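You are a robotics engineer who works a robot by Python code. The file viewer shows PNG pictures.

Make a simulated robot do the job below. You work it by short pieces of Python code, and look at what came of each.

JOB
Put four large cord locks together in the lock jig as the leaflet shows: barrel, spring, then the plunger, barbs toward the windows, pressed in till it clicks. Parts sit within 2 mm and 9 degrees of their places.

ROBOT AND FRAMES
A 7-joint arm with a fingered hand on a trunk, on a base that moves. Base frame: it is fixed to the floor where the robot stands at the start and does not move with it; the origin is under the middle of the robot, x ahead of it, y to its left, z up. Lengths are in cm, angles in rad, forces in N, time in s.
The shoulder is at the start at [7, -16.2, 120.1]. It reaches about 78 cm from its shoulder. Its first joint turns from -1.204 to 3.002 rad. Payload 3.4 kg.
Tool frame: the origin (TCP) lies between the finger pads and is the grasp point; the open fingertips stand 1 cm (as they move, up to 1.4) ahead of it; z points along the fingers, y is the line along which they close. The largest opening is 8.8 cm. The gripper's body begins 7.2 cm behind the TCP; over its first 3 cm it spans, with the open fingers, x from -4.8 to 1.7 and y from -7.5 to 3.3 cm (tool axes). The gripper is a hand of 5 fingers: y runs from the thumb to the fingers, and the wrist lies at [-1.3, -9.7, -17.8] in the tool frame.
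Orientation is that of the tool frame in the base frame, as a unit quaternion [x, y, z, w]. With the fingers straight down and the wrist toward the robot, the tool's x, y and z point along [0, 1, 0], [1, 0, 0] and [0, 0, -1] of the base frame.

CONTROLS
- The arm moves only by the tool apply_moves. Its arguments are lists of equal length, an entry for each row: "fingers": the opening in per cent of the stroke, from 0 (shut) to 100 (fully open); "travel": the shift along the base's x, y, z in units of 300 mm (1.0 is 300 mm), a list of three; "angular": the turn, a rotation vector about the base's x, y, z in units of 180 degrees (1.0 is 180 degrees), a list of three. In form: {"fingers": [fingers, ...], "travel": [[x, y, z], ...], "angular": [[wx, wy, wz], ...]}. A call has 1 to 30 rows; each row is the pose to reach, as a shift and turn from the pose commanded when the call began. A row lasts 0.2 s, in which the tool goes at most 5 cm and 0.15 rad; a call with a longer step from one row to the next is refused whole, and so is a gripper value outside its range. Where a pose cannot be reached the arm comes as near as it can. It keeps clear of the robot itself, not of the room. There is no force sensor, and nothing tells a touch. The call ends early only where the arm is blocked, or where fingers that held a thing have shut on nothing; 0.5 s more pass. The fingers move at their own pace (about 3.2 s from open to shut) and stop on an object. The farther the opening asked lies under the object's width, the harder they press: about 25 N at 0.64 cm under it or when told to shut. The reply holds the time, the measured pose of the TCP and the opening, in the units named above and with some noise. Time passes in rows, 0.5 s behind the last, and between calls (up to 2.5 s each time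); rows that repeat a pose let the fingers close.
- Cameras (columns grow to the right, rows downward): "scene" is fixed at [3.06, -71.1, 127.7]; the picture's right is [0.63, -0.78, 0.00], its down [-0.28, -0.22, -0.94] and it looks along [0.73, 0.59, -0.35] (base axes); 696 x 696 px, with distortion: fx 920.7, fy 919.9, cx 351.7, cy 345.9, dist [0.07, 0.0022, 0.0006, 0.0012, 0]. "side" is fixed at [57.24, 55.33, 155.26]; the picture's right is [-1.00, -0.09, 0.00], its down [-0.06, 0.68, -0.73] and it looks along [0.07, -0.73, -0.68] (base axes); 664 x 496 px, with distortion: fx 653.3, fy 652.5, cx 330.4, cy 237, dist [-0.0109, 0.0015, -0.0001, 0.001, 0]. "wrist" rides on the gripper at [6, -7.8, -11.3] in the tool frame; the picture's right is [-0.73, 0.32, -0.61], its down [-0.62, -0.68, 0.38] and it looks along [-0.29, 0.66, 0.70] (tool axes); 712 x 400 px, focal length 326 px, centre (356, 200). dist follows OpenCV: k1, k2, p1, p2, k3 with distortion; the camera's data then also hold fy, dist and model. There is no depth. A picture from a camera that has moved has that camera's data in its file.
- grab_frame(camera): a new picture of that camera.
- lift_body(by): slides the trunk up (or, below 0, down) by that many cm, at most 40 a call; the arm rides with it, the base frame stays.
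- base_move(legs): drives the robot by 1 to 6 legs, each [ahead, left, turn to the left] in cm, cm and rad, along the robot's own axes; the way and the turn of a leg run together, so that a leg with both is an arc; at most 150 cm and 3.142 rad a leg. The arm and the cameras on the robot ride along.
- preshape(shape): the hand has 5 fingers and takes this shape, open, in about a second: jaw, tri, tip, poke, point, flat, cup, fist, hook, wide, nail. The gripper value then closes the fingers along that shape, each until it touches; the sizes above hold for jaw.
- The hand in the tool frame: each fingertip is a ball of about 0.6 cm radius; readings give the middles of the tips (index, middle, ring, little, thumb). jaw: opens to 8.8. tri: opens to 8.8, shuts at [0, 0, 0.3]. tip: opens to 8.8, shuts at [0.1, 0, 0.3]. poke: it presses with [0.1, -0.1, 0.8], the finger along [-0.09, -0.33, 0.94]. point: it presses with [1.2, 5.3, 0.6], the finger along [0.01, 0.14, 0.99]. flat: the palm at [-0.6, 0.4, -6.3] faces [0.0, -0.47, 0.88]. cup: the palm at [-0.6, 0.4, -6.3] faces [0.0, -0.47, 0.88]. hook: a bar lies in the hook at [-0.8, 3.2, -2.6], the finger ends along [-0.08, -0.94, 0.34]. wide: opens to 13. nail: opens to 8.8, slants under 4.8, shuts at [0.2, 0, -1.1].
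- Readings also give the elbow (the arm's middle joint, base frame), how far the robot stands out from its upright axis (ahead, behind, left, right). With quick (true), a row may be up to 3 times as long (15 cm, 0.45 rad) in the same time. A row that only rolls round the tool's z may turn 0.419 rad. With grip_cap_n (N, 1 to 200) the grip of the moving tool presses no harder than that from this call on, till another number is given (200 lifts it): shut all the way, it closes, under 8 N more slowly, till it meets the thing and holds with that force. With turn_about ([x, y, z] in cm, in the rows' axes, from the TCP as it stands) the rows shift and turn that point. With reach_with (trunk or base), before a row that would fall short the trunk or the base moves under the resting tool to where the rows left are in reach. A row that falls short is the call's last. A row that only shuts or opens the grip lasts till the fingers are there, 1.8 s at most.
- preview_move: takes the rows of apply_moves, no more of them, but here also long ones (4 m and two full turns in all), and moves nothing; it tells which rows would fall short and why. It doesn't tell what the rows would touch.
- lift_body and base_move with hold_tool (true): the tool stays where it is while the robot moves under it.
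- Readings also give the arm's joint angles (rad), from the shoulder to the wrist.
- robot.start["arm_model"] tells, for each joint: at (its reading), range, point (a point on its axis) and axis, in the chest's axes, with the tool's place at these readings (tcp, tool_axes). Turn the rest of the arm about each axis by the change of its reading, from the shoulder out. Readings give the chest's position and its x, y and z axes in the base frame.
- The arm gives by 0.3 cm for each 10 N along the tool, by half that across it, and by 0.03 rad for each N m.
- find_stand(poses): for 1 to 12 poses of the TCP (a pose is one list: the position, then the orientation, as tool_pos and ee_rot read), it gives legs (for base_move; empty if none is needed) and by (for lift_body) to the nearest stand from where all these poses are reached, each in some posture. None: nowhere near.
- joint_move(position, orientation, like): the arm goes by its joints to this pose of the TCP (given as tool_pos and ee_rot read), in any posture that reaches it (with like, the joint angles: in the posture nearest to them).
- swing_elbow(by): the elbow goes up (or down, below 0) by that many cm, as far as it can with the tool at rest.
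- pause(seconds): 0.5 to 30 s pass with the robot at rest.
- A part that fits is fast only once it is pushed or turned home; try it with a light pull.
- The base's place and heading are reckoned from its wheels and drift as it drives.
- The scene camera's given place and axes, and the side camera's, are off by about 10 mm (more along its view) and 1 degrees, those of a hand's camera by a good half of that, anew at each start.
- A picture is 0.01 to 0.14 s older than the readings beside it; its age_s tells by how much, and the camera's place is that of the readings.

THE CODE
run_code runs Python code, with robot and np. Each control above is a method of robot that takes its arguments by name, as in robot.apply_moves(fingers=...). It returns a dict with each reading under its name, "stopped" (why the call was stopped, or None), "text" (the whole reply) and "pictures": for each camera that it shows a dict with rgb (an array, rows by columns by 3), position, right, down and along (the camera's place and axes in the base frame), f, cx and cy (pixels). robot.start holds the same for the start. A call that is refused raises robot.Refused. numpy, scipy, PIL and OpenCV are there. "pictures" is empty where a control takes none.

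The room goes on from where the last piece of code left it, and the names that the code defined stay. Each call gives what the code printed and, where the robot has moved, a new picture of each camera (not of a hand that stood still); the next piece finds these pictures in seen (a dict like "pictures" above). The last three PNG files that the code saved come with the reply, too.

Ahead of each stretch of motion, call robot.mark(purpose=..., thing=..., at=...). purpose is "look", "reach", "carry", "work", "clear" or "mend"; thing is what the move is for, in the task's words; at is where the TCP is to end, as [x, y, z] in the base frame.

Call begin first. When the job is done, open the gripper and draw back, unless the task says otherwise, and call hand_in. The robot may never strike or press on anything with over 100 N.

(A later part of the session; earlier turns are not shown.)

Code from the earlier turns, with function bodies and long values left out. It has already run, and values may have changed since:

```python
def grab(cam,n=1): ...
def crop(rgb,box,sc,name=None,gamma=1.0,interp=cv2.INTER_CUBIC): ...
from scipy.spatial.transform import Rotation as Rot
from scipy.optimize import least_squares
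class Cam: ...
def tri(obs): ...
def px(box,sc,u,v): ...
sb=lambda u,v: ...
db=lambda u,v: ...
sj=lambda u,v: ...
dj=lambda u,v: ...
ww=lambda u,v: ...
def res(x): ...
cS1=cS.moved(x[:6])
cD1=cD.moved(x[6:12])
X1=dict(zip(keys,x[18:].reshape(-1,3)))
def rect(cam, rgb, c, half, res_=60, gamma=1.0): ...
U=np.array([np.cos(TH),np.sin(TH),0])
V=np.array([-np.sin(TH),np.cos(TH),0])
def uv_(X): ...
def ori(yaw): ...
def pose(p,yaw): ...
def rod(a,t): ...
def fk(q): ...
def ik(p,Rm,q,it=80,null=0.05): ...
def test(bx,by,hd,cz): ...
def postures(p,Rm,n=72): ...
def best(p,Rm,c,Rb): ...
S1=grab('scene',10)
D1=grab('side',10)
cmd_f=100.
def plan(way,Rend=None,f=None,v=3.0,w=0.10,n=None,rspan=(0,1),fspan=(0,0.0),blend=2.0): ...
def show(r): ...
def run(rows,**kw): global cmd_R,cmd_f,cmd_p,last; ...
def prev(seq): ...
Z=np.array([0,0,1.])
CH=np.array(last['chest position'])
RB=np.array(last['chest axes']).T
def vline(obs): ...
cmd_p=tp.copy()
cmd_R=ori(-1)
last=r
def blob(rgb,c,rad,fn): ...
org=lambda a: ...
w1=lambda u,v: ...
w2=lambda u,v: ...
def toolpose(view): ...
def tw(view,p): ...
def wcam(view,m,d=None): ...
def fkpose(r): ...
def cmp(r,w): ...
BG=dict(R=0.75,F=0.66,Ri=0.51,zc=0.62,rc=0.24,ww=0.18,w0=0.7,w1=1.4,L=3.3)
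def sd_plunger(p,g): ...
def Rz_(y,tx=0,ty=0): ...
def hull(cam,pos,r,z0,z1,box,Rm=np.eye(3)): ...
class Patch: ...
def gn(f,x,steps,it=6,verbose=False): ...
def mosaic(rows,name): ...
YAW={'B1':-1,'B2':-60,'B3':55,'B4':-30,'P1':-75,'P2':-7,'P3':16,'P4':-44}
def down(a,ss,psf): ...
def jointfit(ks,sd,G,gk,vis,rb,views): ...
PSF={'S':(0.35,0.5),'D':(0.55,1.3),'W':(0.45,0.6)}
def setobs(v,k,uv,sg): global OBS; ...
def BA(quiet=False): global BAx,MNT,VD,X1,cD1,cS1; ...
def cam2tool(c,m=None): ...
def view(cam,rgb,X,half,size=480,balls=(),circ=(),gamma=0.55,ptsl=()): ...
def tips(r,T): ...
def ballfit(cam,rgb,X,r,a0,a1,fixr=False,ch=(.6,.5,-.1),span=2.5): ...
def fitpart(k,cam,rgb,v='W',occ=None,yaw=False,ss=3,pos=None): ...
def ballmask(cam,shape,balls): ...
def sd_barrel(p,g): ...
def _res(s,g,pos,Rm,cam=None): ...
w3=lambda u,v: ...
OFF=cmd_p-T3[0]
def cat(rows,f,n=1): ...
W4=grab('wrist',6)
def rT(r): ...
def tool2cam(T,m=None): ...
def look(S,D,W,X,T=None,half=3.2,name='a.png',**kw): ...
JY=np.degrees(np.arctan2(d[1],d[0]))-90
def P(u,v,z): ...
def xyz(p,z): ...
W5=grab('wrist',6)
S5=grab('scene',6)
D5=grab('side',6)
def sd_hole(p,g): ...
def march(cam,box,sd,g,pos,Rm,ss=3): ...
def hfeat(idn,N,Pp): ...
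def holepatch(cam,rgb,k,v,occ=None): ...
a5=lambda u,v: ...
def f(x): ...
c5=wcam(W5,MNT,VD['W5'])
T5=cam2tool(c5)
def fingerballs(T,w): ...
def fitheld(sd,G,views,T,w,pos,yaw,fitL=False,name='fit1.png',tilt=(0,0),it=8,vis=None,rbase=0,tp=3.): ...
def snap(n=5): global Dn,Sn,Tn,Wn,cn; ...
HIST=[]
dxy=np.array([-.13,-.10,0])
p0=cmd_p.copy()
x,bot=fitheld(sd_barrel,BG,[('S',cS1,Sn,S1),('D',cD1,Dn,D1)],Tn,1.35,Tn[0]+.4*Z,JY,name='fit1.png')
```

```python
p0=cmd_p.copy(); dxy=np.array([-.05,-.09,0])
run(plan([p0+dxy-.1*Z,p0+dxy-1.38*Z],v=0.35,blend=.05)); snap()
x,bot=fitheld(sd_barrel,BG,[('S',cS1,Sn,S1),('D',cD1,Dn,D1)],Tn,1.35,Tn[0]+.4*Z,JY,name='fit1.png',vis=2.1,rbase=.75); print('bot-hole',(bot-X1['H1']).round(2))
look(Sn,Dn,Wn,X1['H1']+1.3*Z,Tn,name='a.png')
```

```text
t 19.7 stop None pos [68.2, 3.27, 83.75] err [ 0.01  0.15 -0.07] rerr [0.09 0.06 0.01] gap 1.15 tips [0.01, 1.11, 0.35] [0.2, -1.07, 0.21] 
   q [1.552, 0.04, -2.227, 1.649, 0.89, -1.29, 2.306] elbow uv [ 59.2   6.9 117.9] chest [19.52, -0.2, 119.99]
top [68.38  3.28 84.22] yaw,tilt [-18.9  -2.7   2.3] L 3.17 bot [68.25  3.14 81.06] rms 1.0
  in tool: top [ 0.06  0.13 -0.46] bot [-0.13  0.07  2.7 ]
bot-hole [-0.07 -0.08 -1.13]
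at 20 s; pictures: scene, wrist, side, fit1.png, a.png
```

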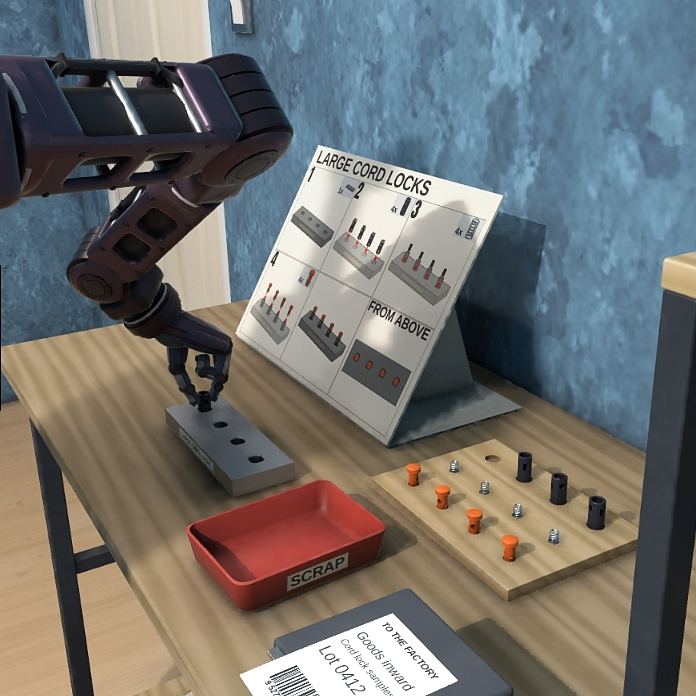

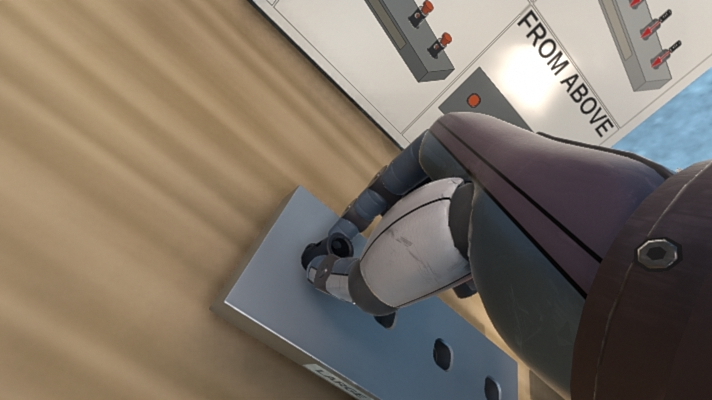

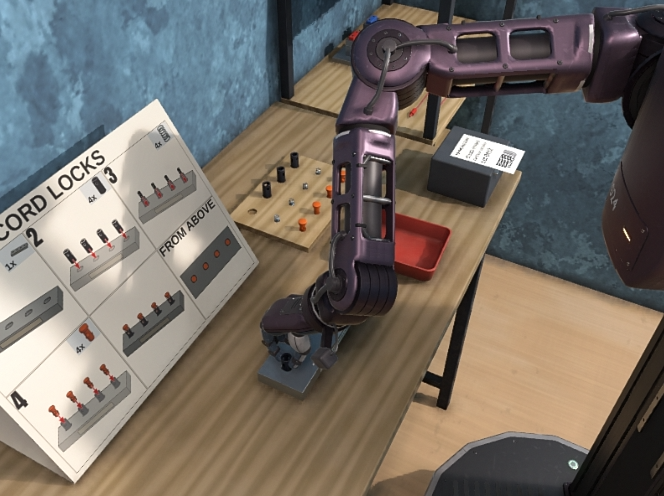

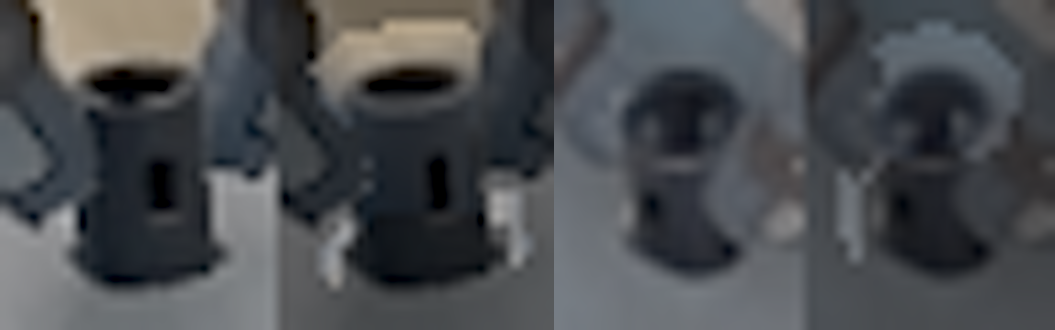

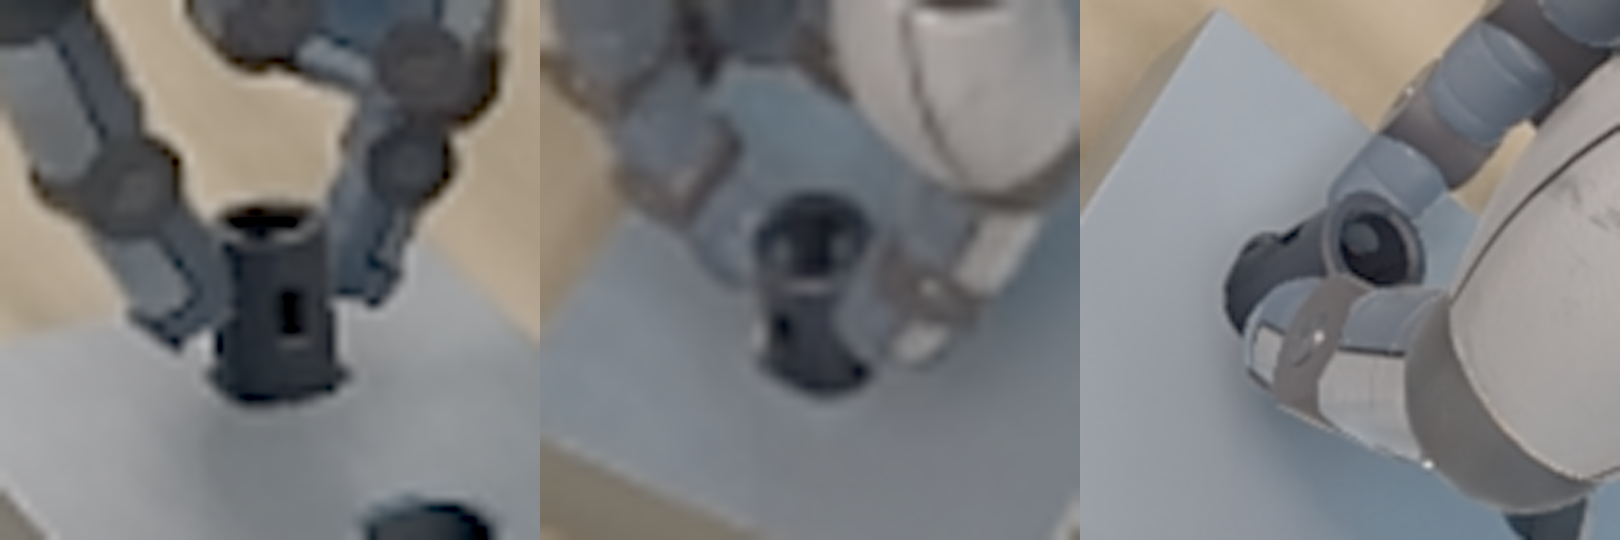

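```python
def pre(rows,f,tr=(0,0,0)):
    rows['fingers'].insert(0,float(f)); rows['travel'].insert(0,(np.array(tr)/30).tolist()); rows['angular'].insert(0,[0,0,0]); return rows
def release(thing,f=28,up=2.6):
    robot.mark(purpose='clear',thing=thing,at=(cmd_p+up*Z).round(1).tolist())
    return run(pre(plan([cmd_p+up*Z],None,f,v=1.2),f))
def reach(thing,tgt,yaw,f,via=True,zt=88.):
    rows=plan(([xyz(cmd_p,max(zt,cmd_p[2]+.5))-1.5*V]+([P(71,7,zt+.5)] if via else []))+[xyz(tgt,zt-.5),tgt],ori(yaw),f,v=3.2,w=.13,rspan=(0.05,0.82),blend=2.0)
    t=robot.preview_move(**rows)['text']
    if not t.startswith('every'): print(t); return
    robot.mark(purpose='reach',thing=thing,at=tgt.round(1).tolist())
    return run(rows)
PLACE1=cmd_p.copy()
release('first barrel')
reach('second barrel',X1['B2']+OFF+1.3*Z,YAW['B2'],28); snap()
look(Sn,Dn,Wn,X1['B2'],Tn,name='a.png',circ=[(X1['B2'],.53)],balls=list(zip(tips(last,Tn),[.55,.75])))
```

```text
t 21.5 stop None pos [68.19, 3.14, 86.45] err [0.   0.02 0.03] rerr [0.28 0.19 0.01] gap 2.54 tips [0.11, 1.81, 0.31] [0.1, -1.91, 0.21] 
   q [1.613, 0.058, -2.204, 1.705, 0.932, -1.311, 2.297] elbow uv [ 59.5   6.6 119.5] chest [19.5, -0.2, 120.22]
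t 25.7 stop None pos [77.48, -33.63, 85.3] err [ 0.02 -0.06  0.02] rerr [0.05 0.25 0.04] gap 2.54 tips [0.11, 1.81, 0.31] [0.1, -1.91, 0.21] 
   q [1.524, 0.707, -2.149, 1.285, 0.998, -1.138, 1.988] elbow uv [ 60.6 -13.2 117.3] chest [19.5, -0.35, 120.06]
at 26 s; pictures: scene, wrist, side, a.png
```

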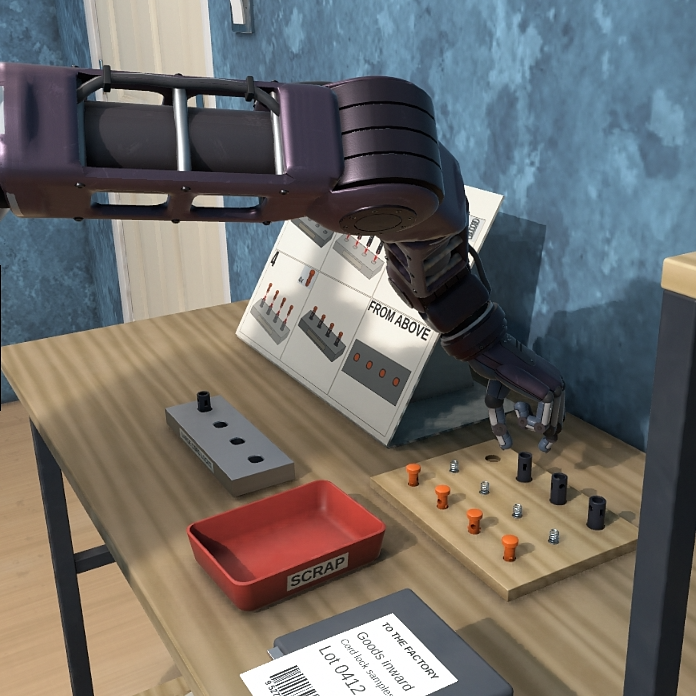

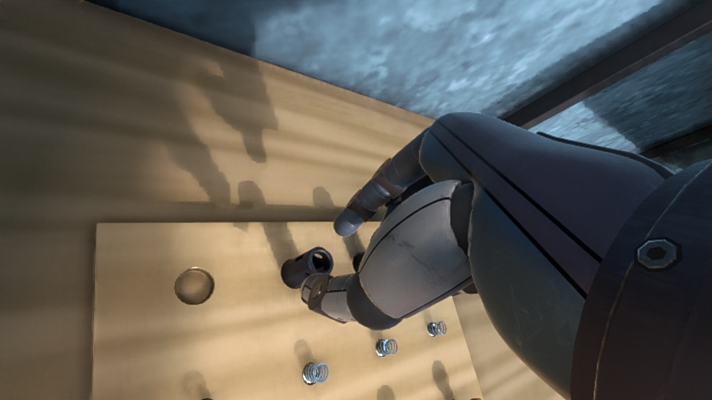

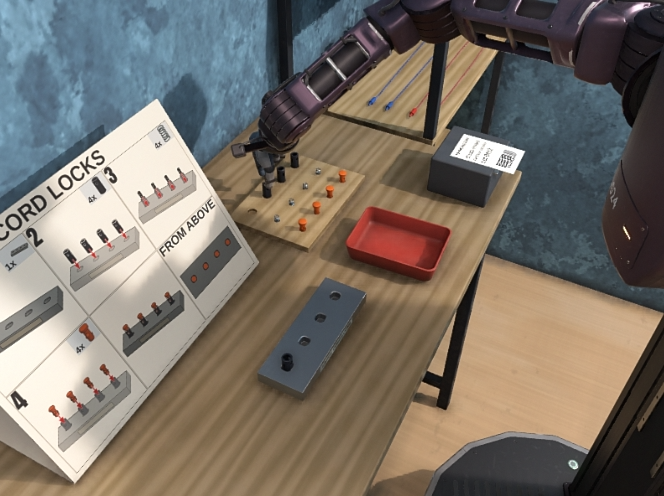

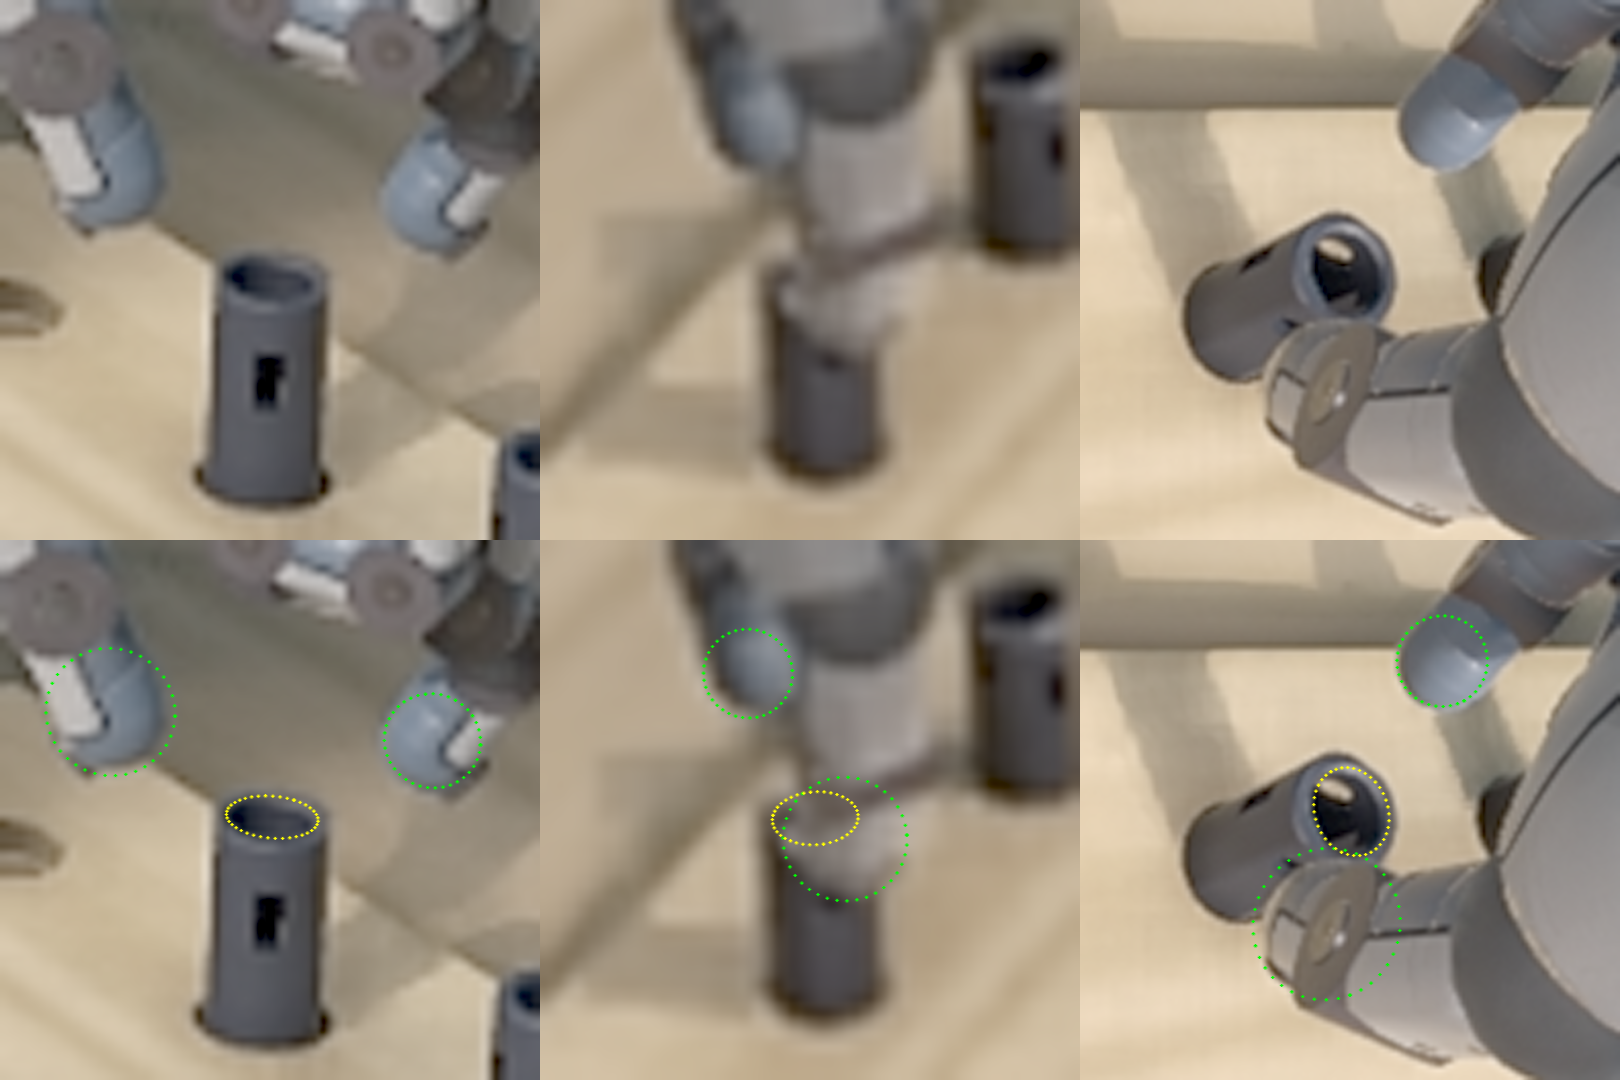

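```python
def thumbmask(c,T,r):
    t=np.array(r['fingertips'][4]); B=[(t,.85),(t+[0,-.4,-.8],.9),(t+[0,-.7,-1.6],1.05),(t+[0,-.8,-2.6],1.0),(t+[0,-.8,-3.6],1.0),(t+[0,-.8,-4.8],1.3),(t+[0,-.6,-6],1.5)]
    return ballmask(c,(400,712),[(T[0]+T[1]@p,rr) for p,rr in B])
def locate(obs,T):
    def f(p): c=tool2cam((p,T[1])); return np.concatenate([(c.proj(X)-uv)/.4 for X,uv in obs]+[(p-T[0])/.06])
    p=least_squares(f,T[0]).x; print('tool',p.round(2),'prior',T[0].round(2),'cmd-tool',(cmd_p-p).round(2)); return p,T[1]
def aim(k):
    global Tn,cn
    uv,y,e,pa=fitpart(k,cn,Wn['rgb'],occ=thumbmask(cn,Tn,last),yaw=True); Tn=locate([(X1[k],uv)],Tn); cn=tool2cam(Tn)
    print(k,'yaw',round(y,1),'rms',round(e,2),'in tool',(Tn[1].T@(X1[k]-Tn[0])).round(2)); mosaic([[pa.pic(300)]],'fit0.png')
    return X1[k]-Tn[0]
d=aim('B2')
x,bot=fitheld(sd_barrel,BG,[('S',cS1,Sn,None),('D',cD1,Dn,None)],None,1.35,X1['H1']+2.05*Z,JY,name=None,vis=2.05,rbase=.75)
if np.linalg.norm(d[:2])<.3:
    run(cat(plan([cmd_p+d-0.37*Z-Tn[1][:,0]*.02],None,24,v=0.8),0),grip_cap_n=8); snap(3)
    look(Sn,Dn,Wn,X1['B2']-.7*Z,Tn,name='a.png')
```

```text
tool [ 77.47 -33.6   85.31] prior [ 77.49 -33.57  85.29] cmd-tool [-0.01  0.04 -0.03]
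B2 yaw -60.6 rms 1.28 in tool [-0.07  0.    1.37]
top [68.29  3.26 84.18] yaw,tilt [-27.2  -1.1   0.2] L 3.17 bot [68.28  3.21 81.02] rms 0.58
t 27.8 stop None pos [77.38, -33.65, 83.4] err [-0.   -0.04 -0.14] rerr [-0.03  0.11  0.04] gap 1.05 tips [0.01, 1.14, 0.22] [-0.01, -0.99, 0.21] 
   q [1.477, 0.691, -2.145, 1.246, 0.979, -1.108, 2.002] elbow uv [ 60.5 -12.6 116.4] chest [19.48, -0.35, 120.06]
at 28 s; pictures: scene, wrist, side, fit0.png, a.png
```

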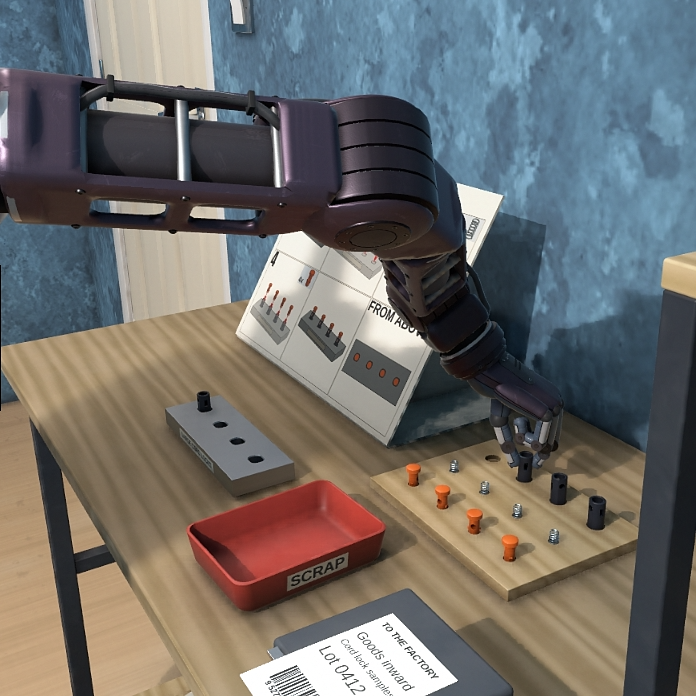

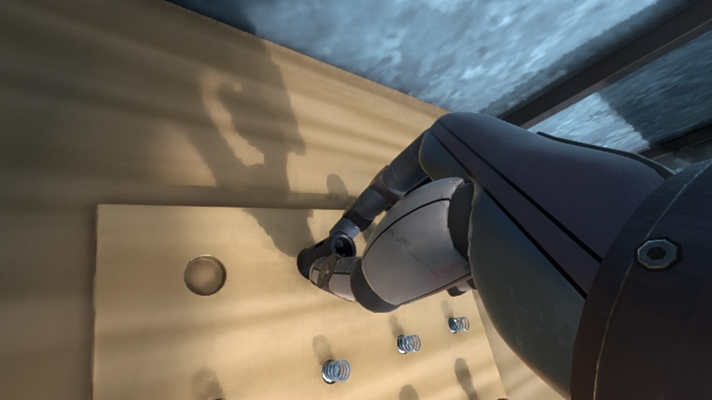

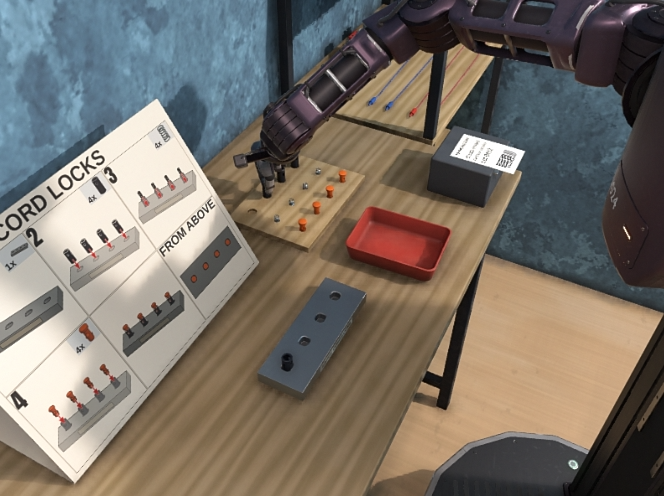

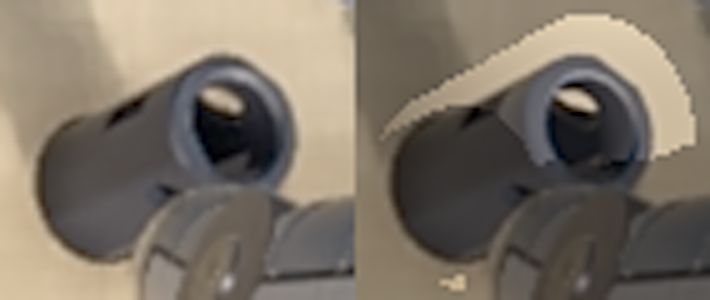

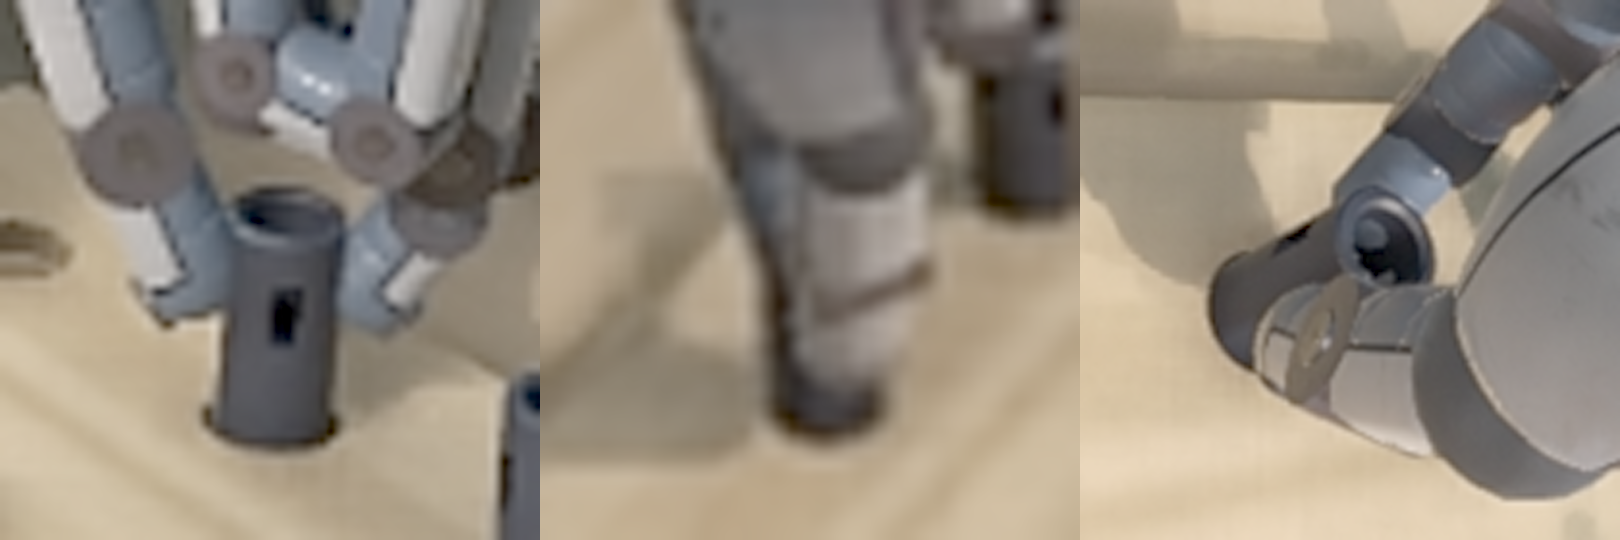

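```python
def carry(thing,tgt,R,zt=89.,via=True,zend=None):
    rows=pre(plan([xyz(cmd_p,zt)]+([P(71,7,zt+.3)] if via else [])+[xyz(tgt,zend or zt-.5),tgt],R,None,v=3.2,w=.13,rspan=(0.1,0.88),blend=2.5),cmd_f,(0,0,.35))
    t=robot.preview_move(**rows)['text']
    if not t.startswith('every'): print(t); return
    robot.mark(purpose='carry',thing=thing,at=tgt.round(1).tolist())
    return run(rows)
OFJ=np.array([-.08,-.04,0])
carry('second barrel',xyz(X1['H2']+OFJ,85.8),ori(JY)); snap()
x,bot=fitheld(sd_barrel,BG,[('S',cS1,Sn,S1),('D',cD1,Dn,D1)],Tn,1.35,Tn[0]+.5*Z,JY,name='fit1.png'); print('bot-hole',(bot-X1['H2']).round(2))
look(Sn,Dn,Wn,X1['H2']+1.7*Z,Tn,name='a.png')
```

```text
t 32.3 stop None pos [66.36, -1.36, 85.64] err [-0.11 -0.1  -0.16] rerr [-0.16  0.03 -0.15] gap 1.12 tips [-0.02, 1.1, 0.32] [-0.01, -0.99, 0.21] 
   q [1.651, 0.164, -2.279, 1.874, 0.86, -1.307, 2.384] elbow uv [ 60.5   3.5 120.5] chest [19.61, -0.26, 119.85]
top [66.6  -1.49 86.27] yaw,tilt [-19.4   1.1   2.3] L 3.17 bot [66.47 -1.43 83.11] rms 0.97
  in tool: top [-0.    0.23 -0.58] bot [0.01 0.09 2.58]
bot-hole [-0.08 -0.2   0.91]
at 32 s; pictures: scene, wrist, side, fit1.png, a.png
```

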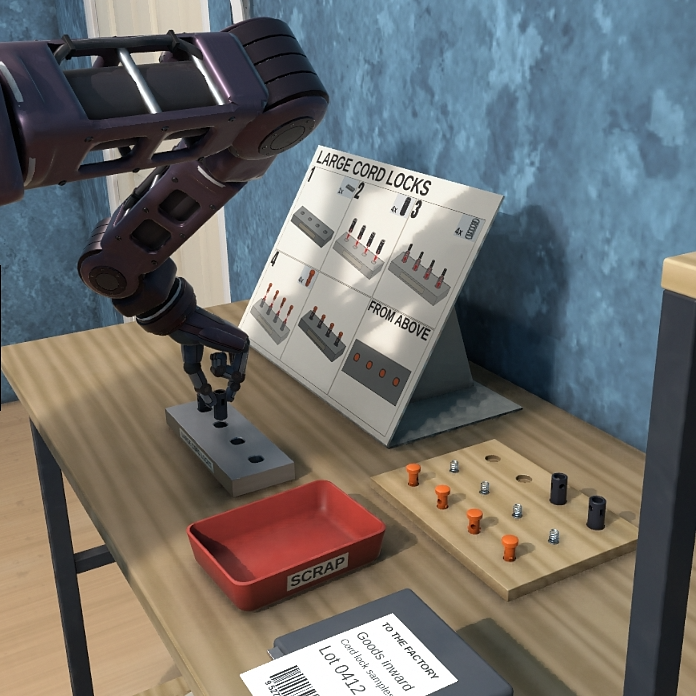

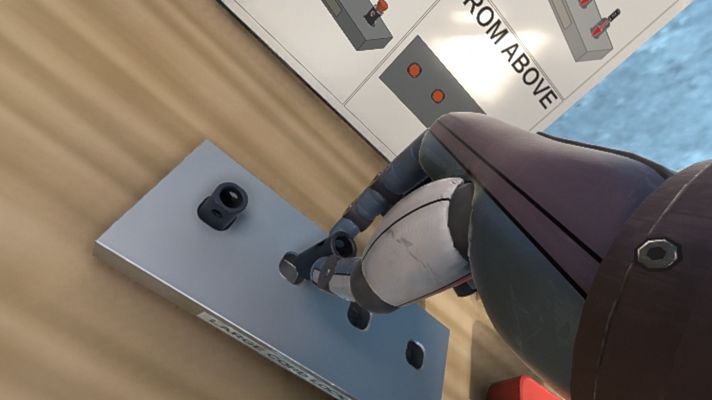

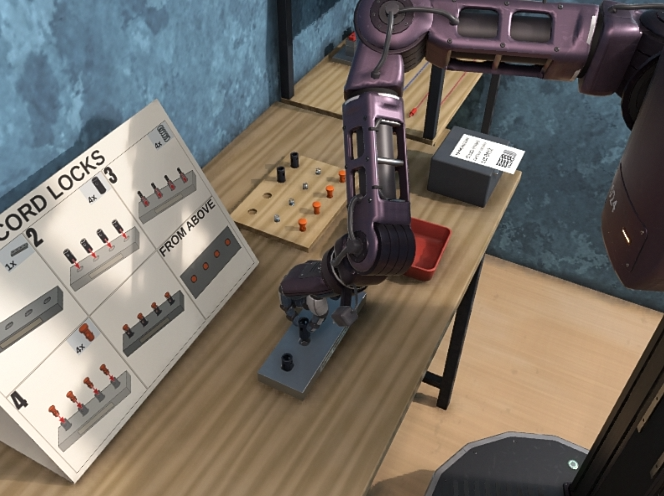

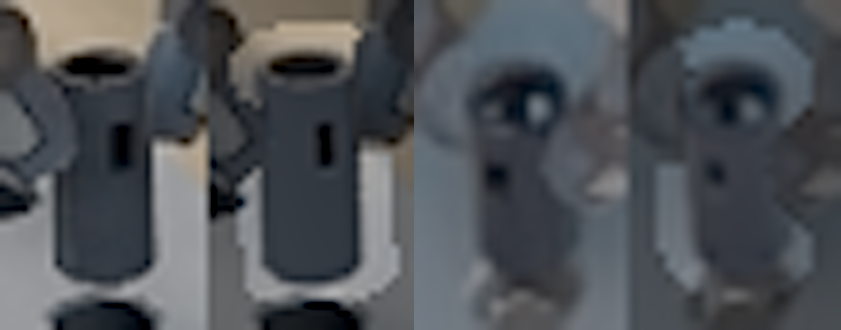

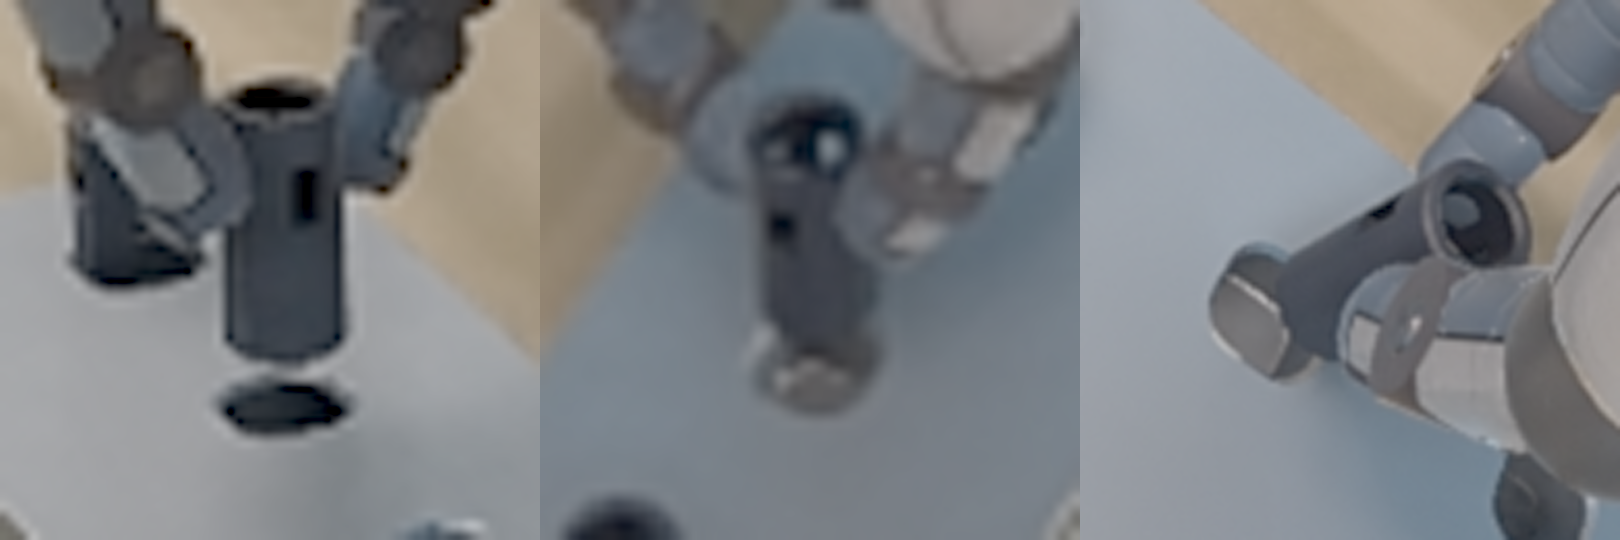

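```python
def aligned(x,bot,tb,yaw,kt=0.85,ky=0.7):
    dR=Rot.from_rotvec(np.radians([-x[4]*kt,-x[5]*kt,(yaw-x[3])*ky]))
    return cmd_p+(tb+dR.apply(Tn[0]-bot)-Tn[0]),dR*cmd_R
def heldB(k,**kw):
    x,bot=fitheld(sd_barrel,BG,[('S',cS1,Sn,S1),('D',cD1,Dn,D1)],Tn,1.35,Tn[0]+.5*Z,JY,name='fit1.png',**kw); print('bot-hole',(bot-X1[k]).round(2)); return x,bot
p,R=aligned(x,bot,X1['H2']+.25*Z,JY)
run(plan([p],R,v=.4)); snap(); x,bot=heldB('H2')
look(Sn,Dn,Wn,X1['H2']+1.3*Z,Tn,name='a.png')
```

```text
t 33.1 stop None pos [66.51, -1.06, 85.26] err [ 0.04 -0.04  0.12] rerr [0.05 0.13 0.15] gap 1.11 tips [0.11, 1.11, 0.3] [-0.01, -0.99, 0.21] 
   q [1.625, 0.134, -2.283, 1.854, 0.84, -1.347, 2.426] elbow uv [ 60.2   4.4 119.7] chest [19.61, -0.24, 119.85]
top [66.66 -1.04 85.7 ] yaw,tilt [-24.1  -0.7   0.5] L 3.17 bot [66.64 -1.08 82.54] rms 1.05
  in tool: top [ 0.08  0.12 -0.49] bot [ 0.04 -0.    2.67]
bot-hole [0.08 0.14 0.34]
at 33 s; pictures: scene, wrist, side, fit1.png, a.png
```

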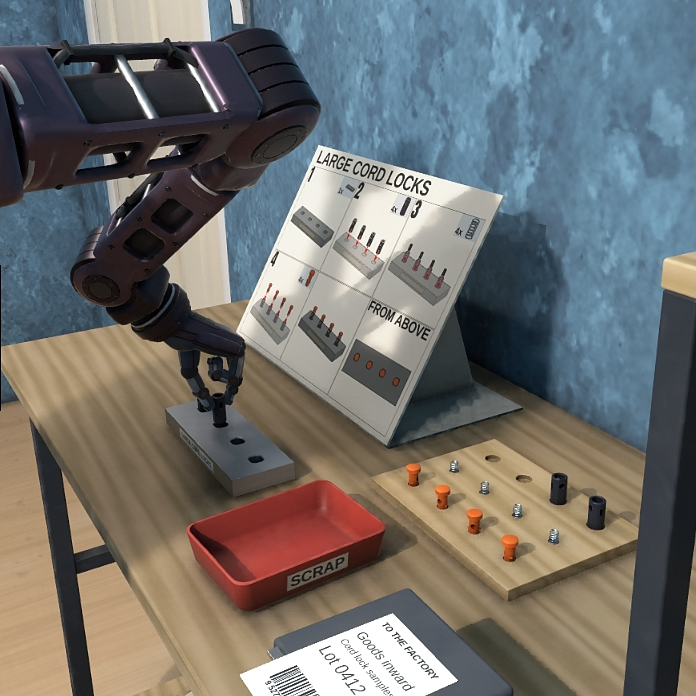

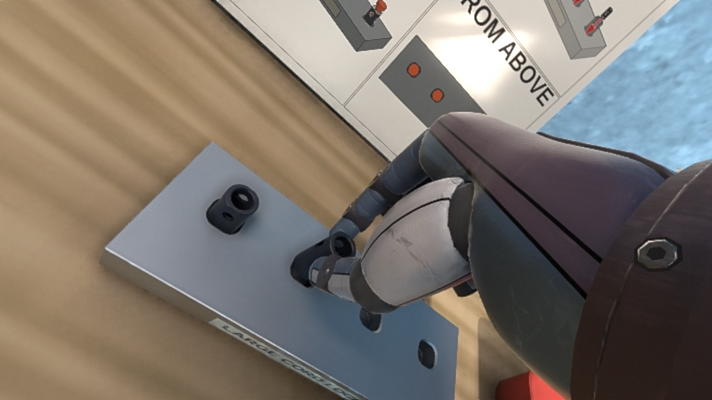

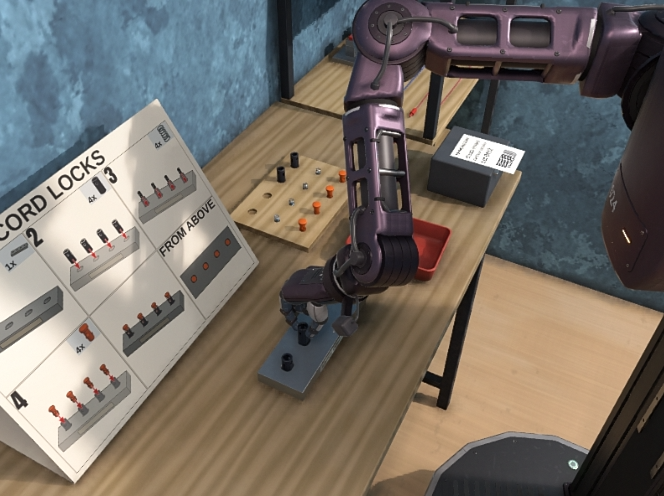

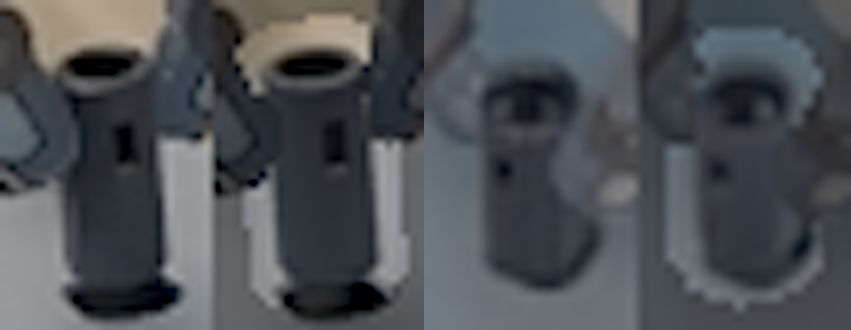

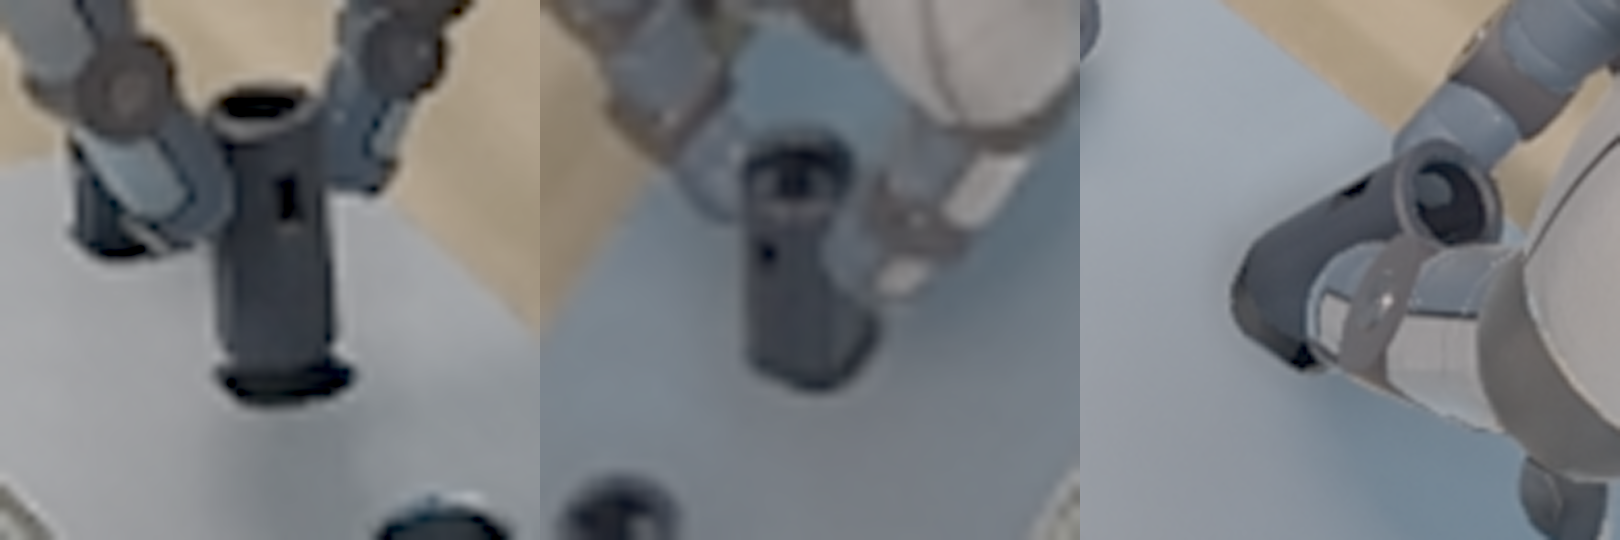

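```python
def insertB(k,bot,gain=1.0):
    p0=cmd_p.copy(); d=X1[k]-bot; dxy=d*[gain,gain,0]
    run(plan([p0+dxy-.08*Z,p0+dxy+(d[2]-1.14)*Z],v=0.35,blend=.04)); snap(4)
    x,bot=heldB(k,vis=2.1,rbase=.75,tp=1.)
    look(Sn,Dn,Wn,X1[k]+1.3*Z,Tn,name='a.png'); return x,bot
x,bot=insertB('H2',bot)
```

```text
t 34.7 stop None pos [66.32, -1.26, 83.66] err [-0.07 -0.1  -0.  ] rerr [0.21 0.09 0.06] gap 1.1 tips [0.11, 1.11, 0.3] [-0.01, -0.99, 0.21] 
   q [1.587, 0.131, -2.297, 1.829, 0.806, -1.342, 2.436] elbow uv [ 60.4   4.2 118.8] chest [19.61, -0.26, 119.85]
top [66.48 -1.23 84.21] yaw,tilt [-19.6  -1.2  -0.5] L 3.17 bot [66.51 -1.3  81.05] rms 0.97
  in tool: top [ 0.09  0.11 -0.51] bot [0.04 0.05 2.66]
bot-hole [-0.05 -0.07 -1.15]
at 35 s; pictures: scene, wrist, side, fit1.png, a.png
```

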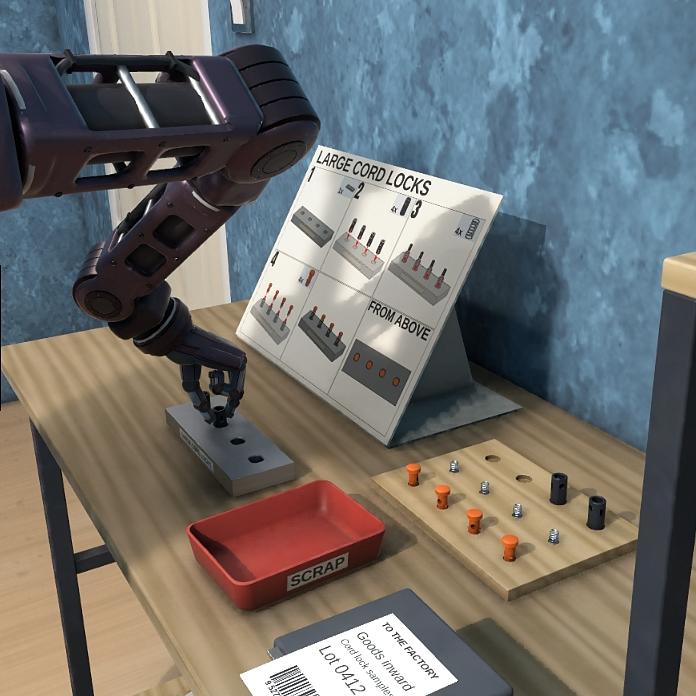

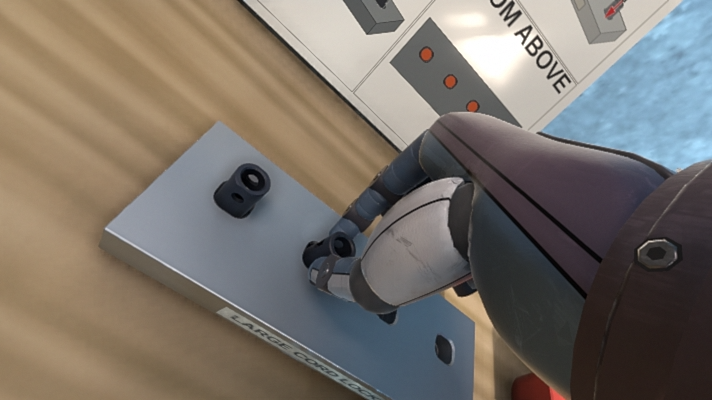

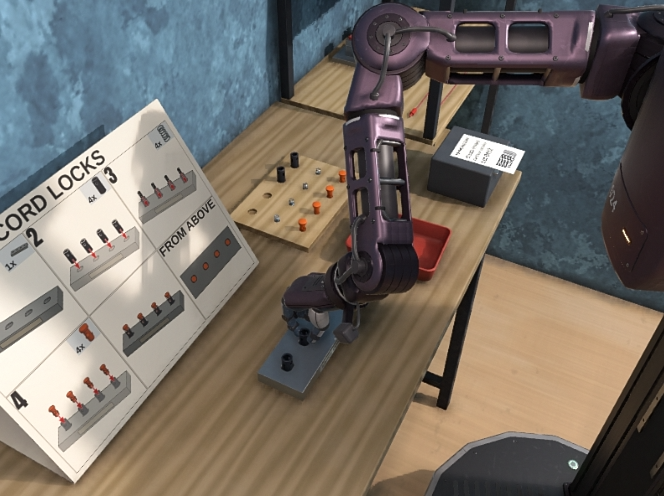

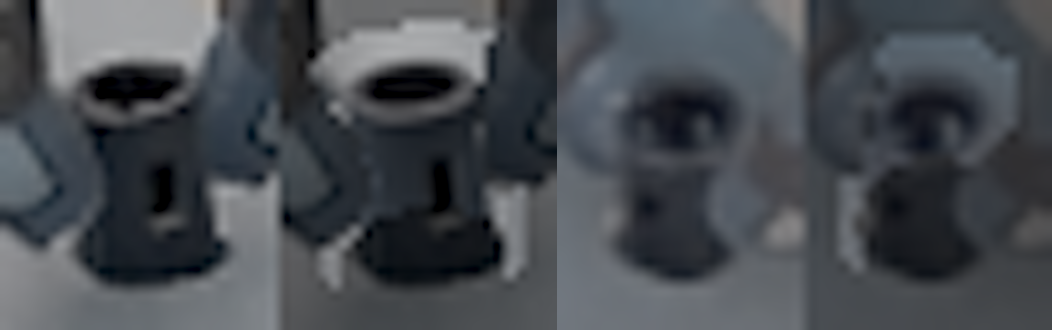

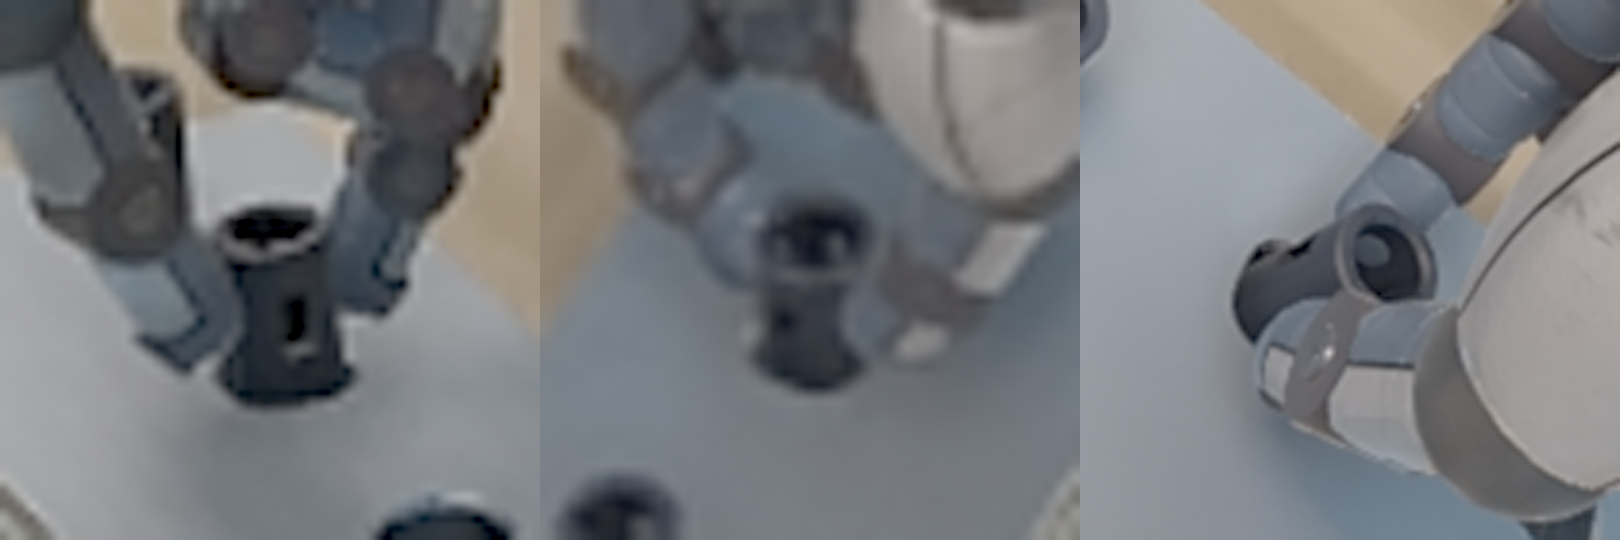

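```python
for k,y in [('B4',YAW['B4']),('B3',YAW['B3'])]:
    Q,E=postures(RB.T@(X1[k]+3*Z-CH),RB.T@ori(y).as_matrix(),72); E=E@RB.T+CH
    ds_=np.linalg.norm(np.c_[np.maximum(62-E@U,0),np.maximum(E@V+33.5,0),np.maximum(E[:,2]-115,0)],axis=1); print(k,'worst elbow-shelf distance',ds_.min().round(1),uv_(E[ds_.argmin()]))
```

```text
B4 worst elbow-shelf distance 11.5 [ 54.2 -25.  115.2]
B3 worst elbow-shelf distance 14.7 [ 57.4 -19.5 113.3]
at 35 s; pictures: none, as the robot has not moved
```

```python
release('second barrel')
reach('third barrel',X1['B4']+1.3*Z,YAW['B4'],28); snap()
d=aim('B4')
look(Sn,Dn,Wn,X1['B4'],Tn,name='a.png',circ=[(X1['B4'],.53)],balls=list(zip(tips(last,Tn),[.55,.75])))
```

```text
t 36.6 stop None pos [66.3, -1.12, 86.23] err [-0.09  0.04 -0.03] rerr [0.21 0.09 0.16] gap 2.6 tips [0.09, 1.93, 0.37] [0.02, -1.91, 0.16] 
   q [1.644, 0.141, -2.278, 1.874, 0.85, -1.353, 2.426] elbow uv [ 60.    3.9 120.7] chest [19.53, -0.09, 120.05]
t 41.0 stop None pos [73.8, -42.89, 85.13] err [ 0.06  0.04 -0.09] rerr [-0.05 -0.16  0.39] gap 2.6 tips [0.09, 1.93, 0.37] [0.02, -1.91, 0.16] 
   q [1.506, 1.08, -2.114, 1.389, 0.85, -0.684, 1.424] elbow uv [ 55.7 -23.4 117.3] chest [19.57, -0.29, 120.02]
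tool [ 73.8 -43.   85.1] prior [ 73.82 -42.94  85.06] cmd-tool [-0.06  0.07  0.13]
B4 yaw -30.6 rms 1.73 in tool [ 0.02 -0.09  1.17]
at 41 s; pictures: scene, wrist, side, fit0.png, a.png
```

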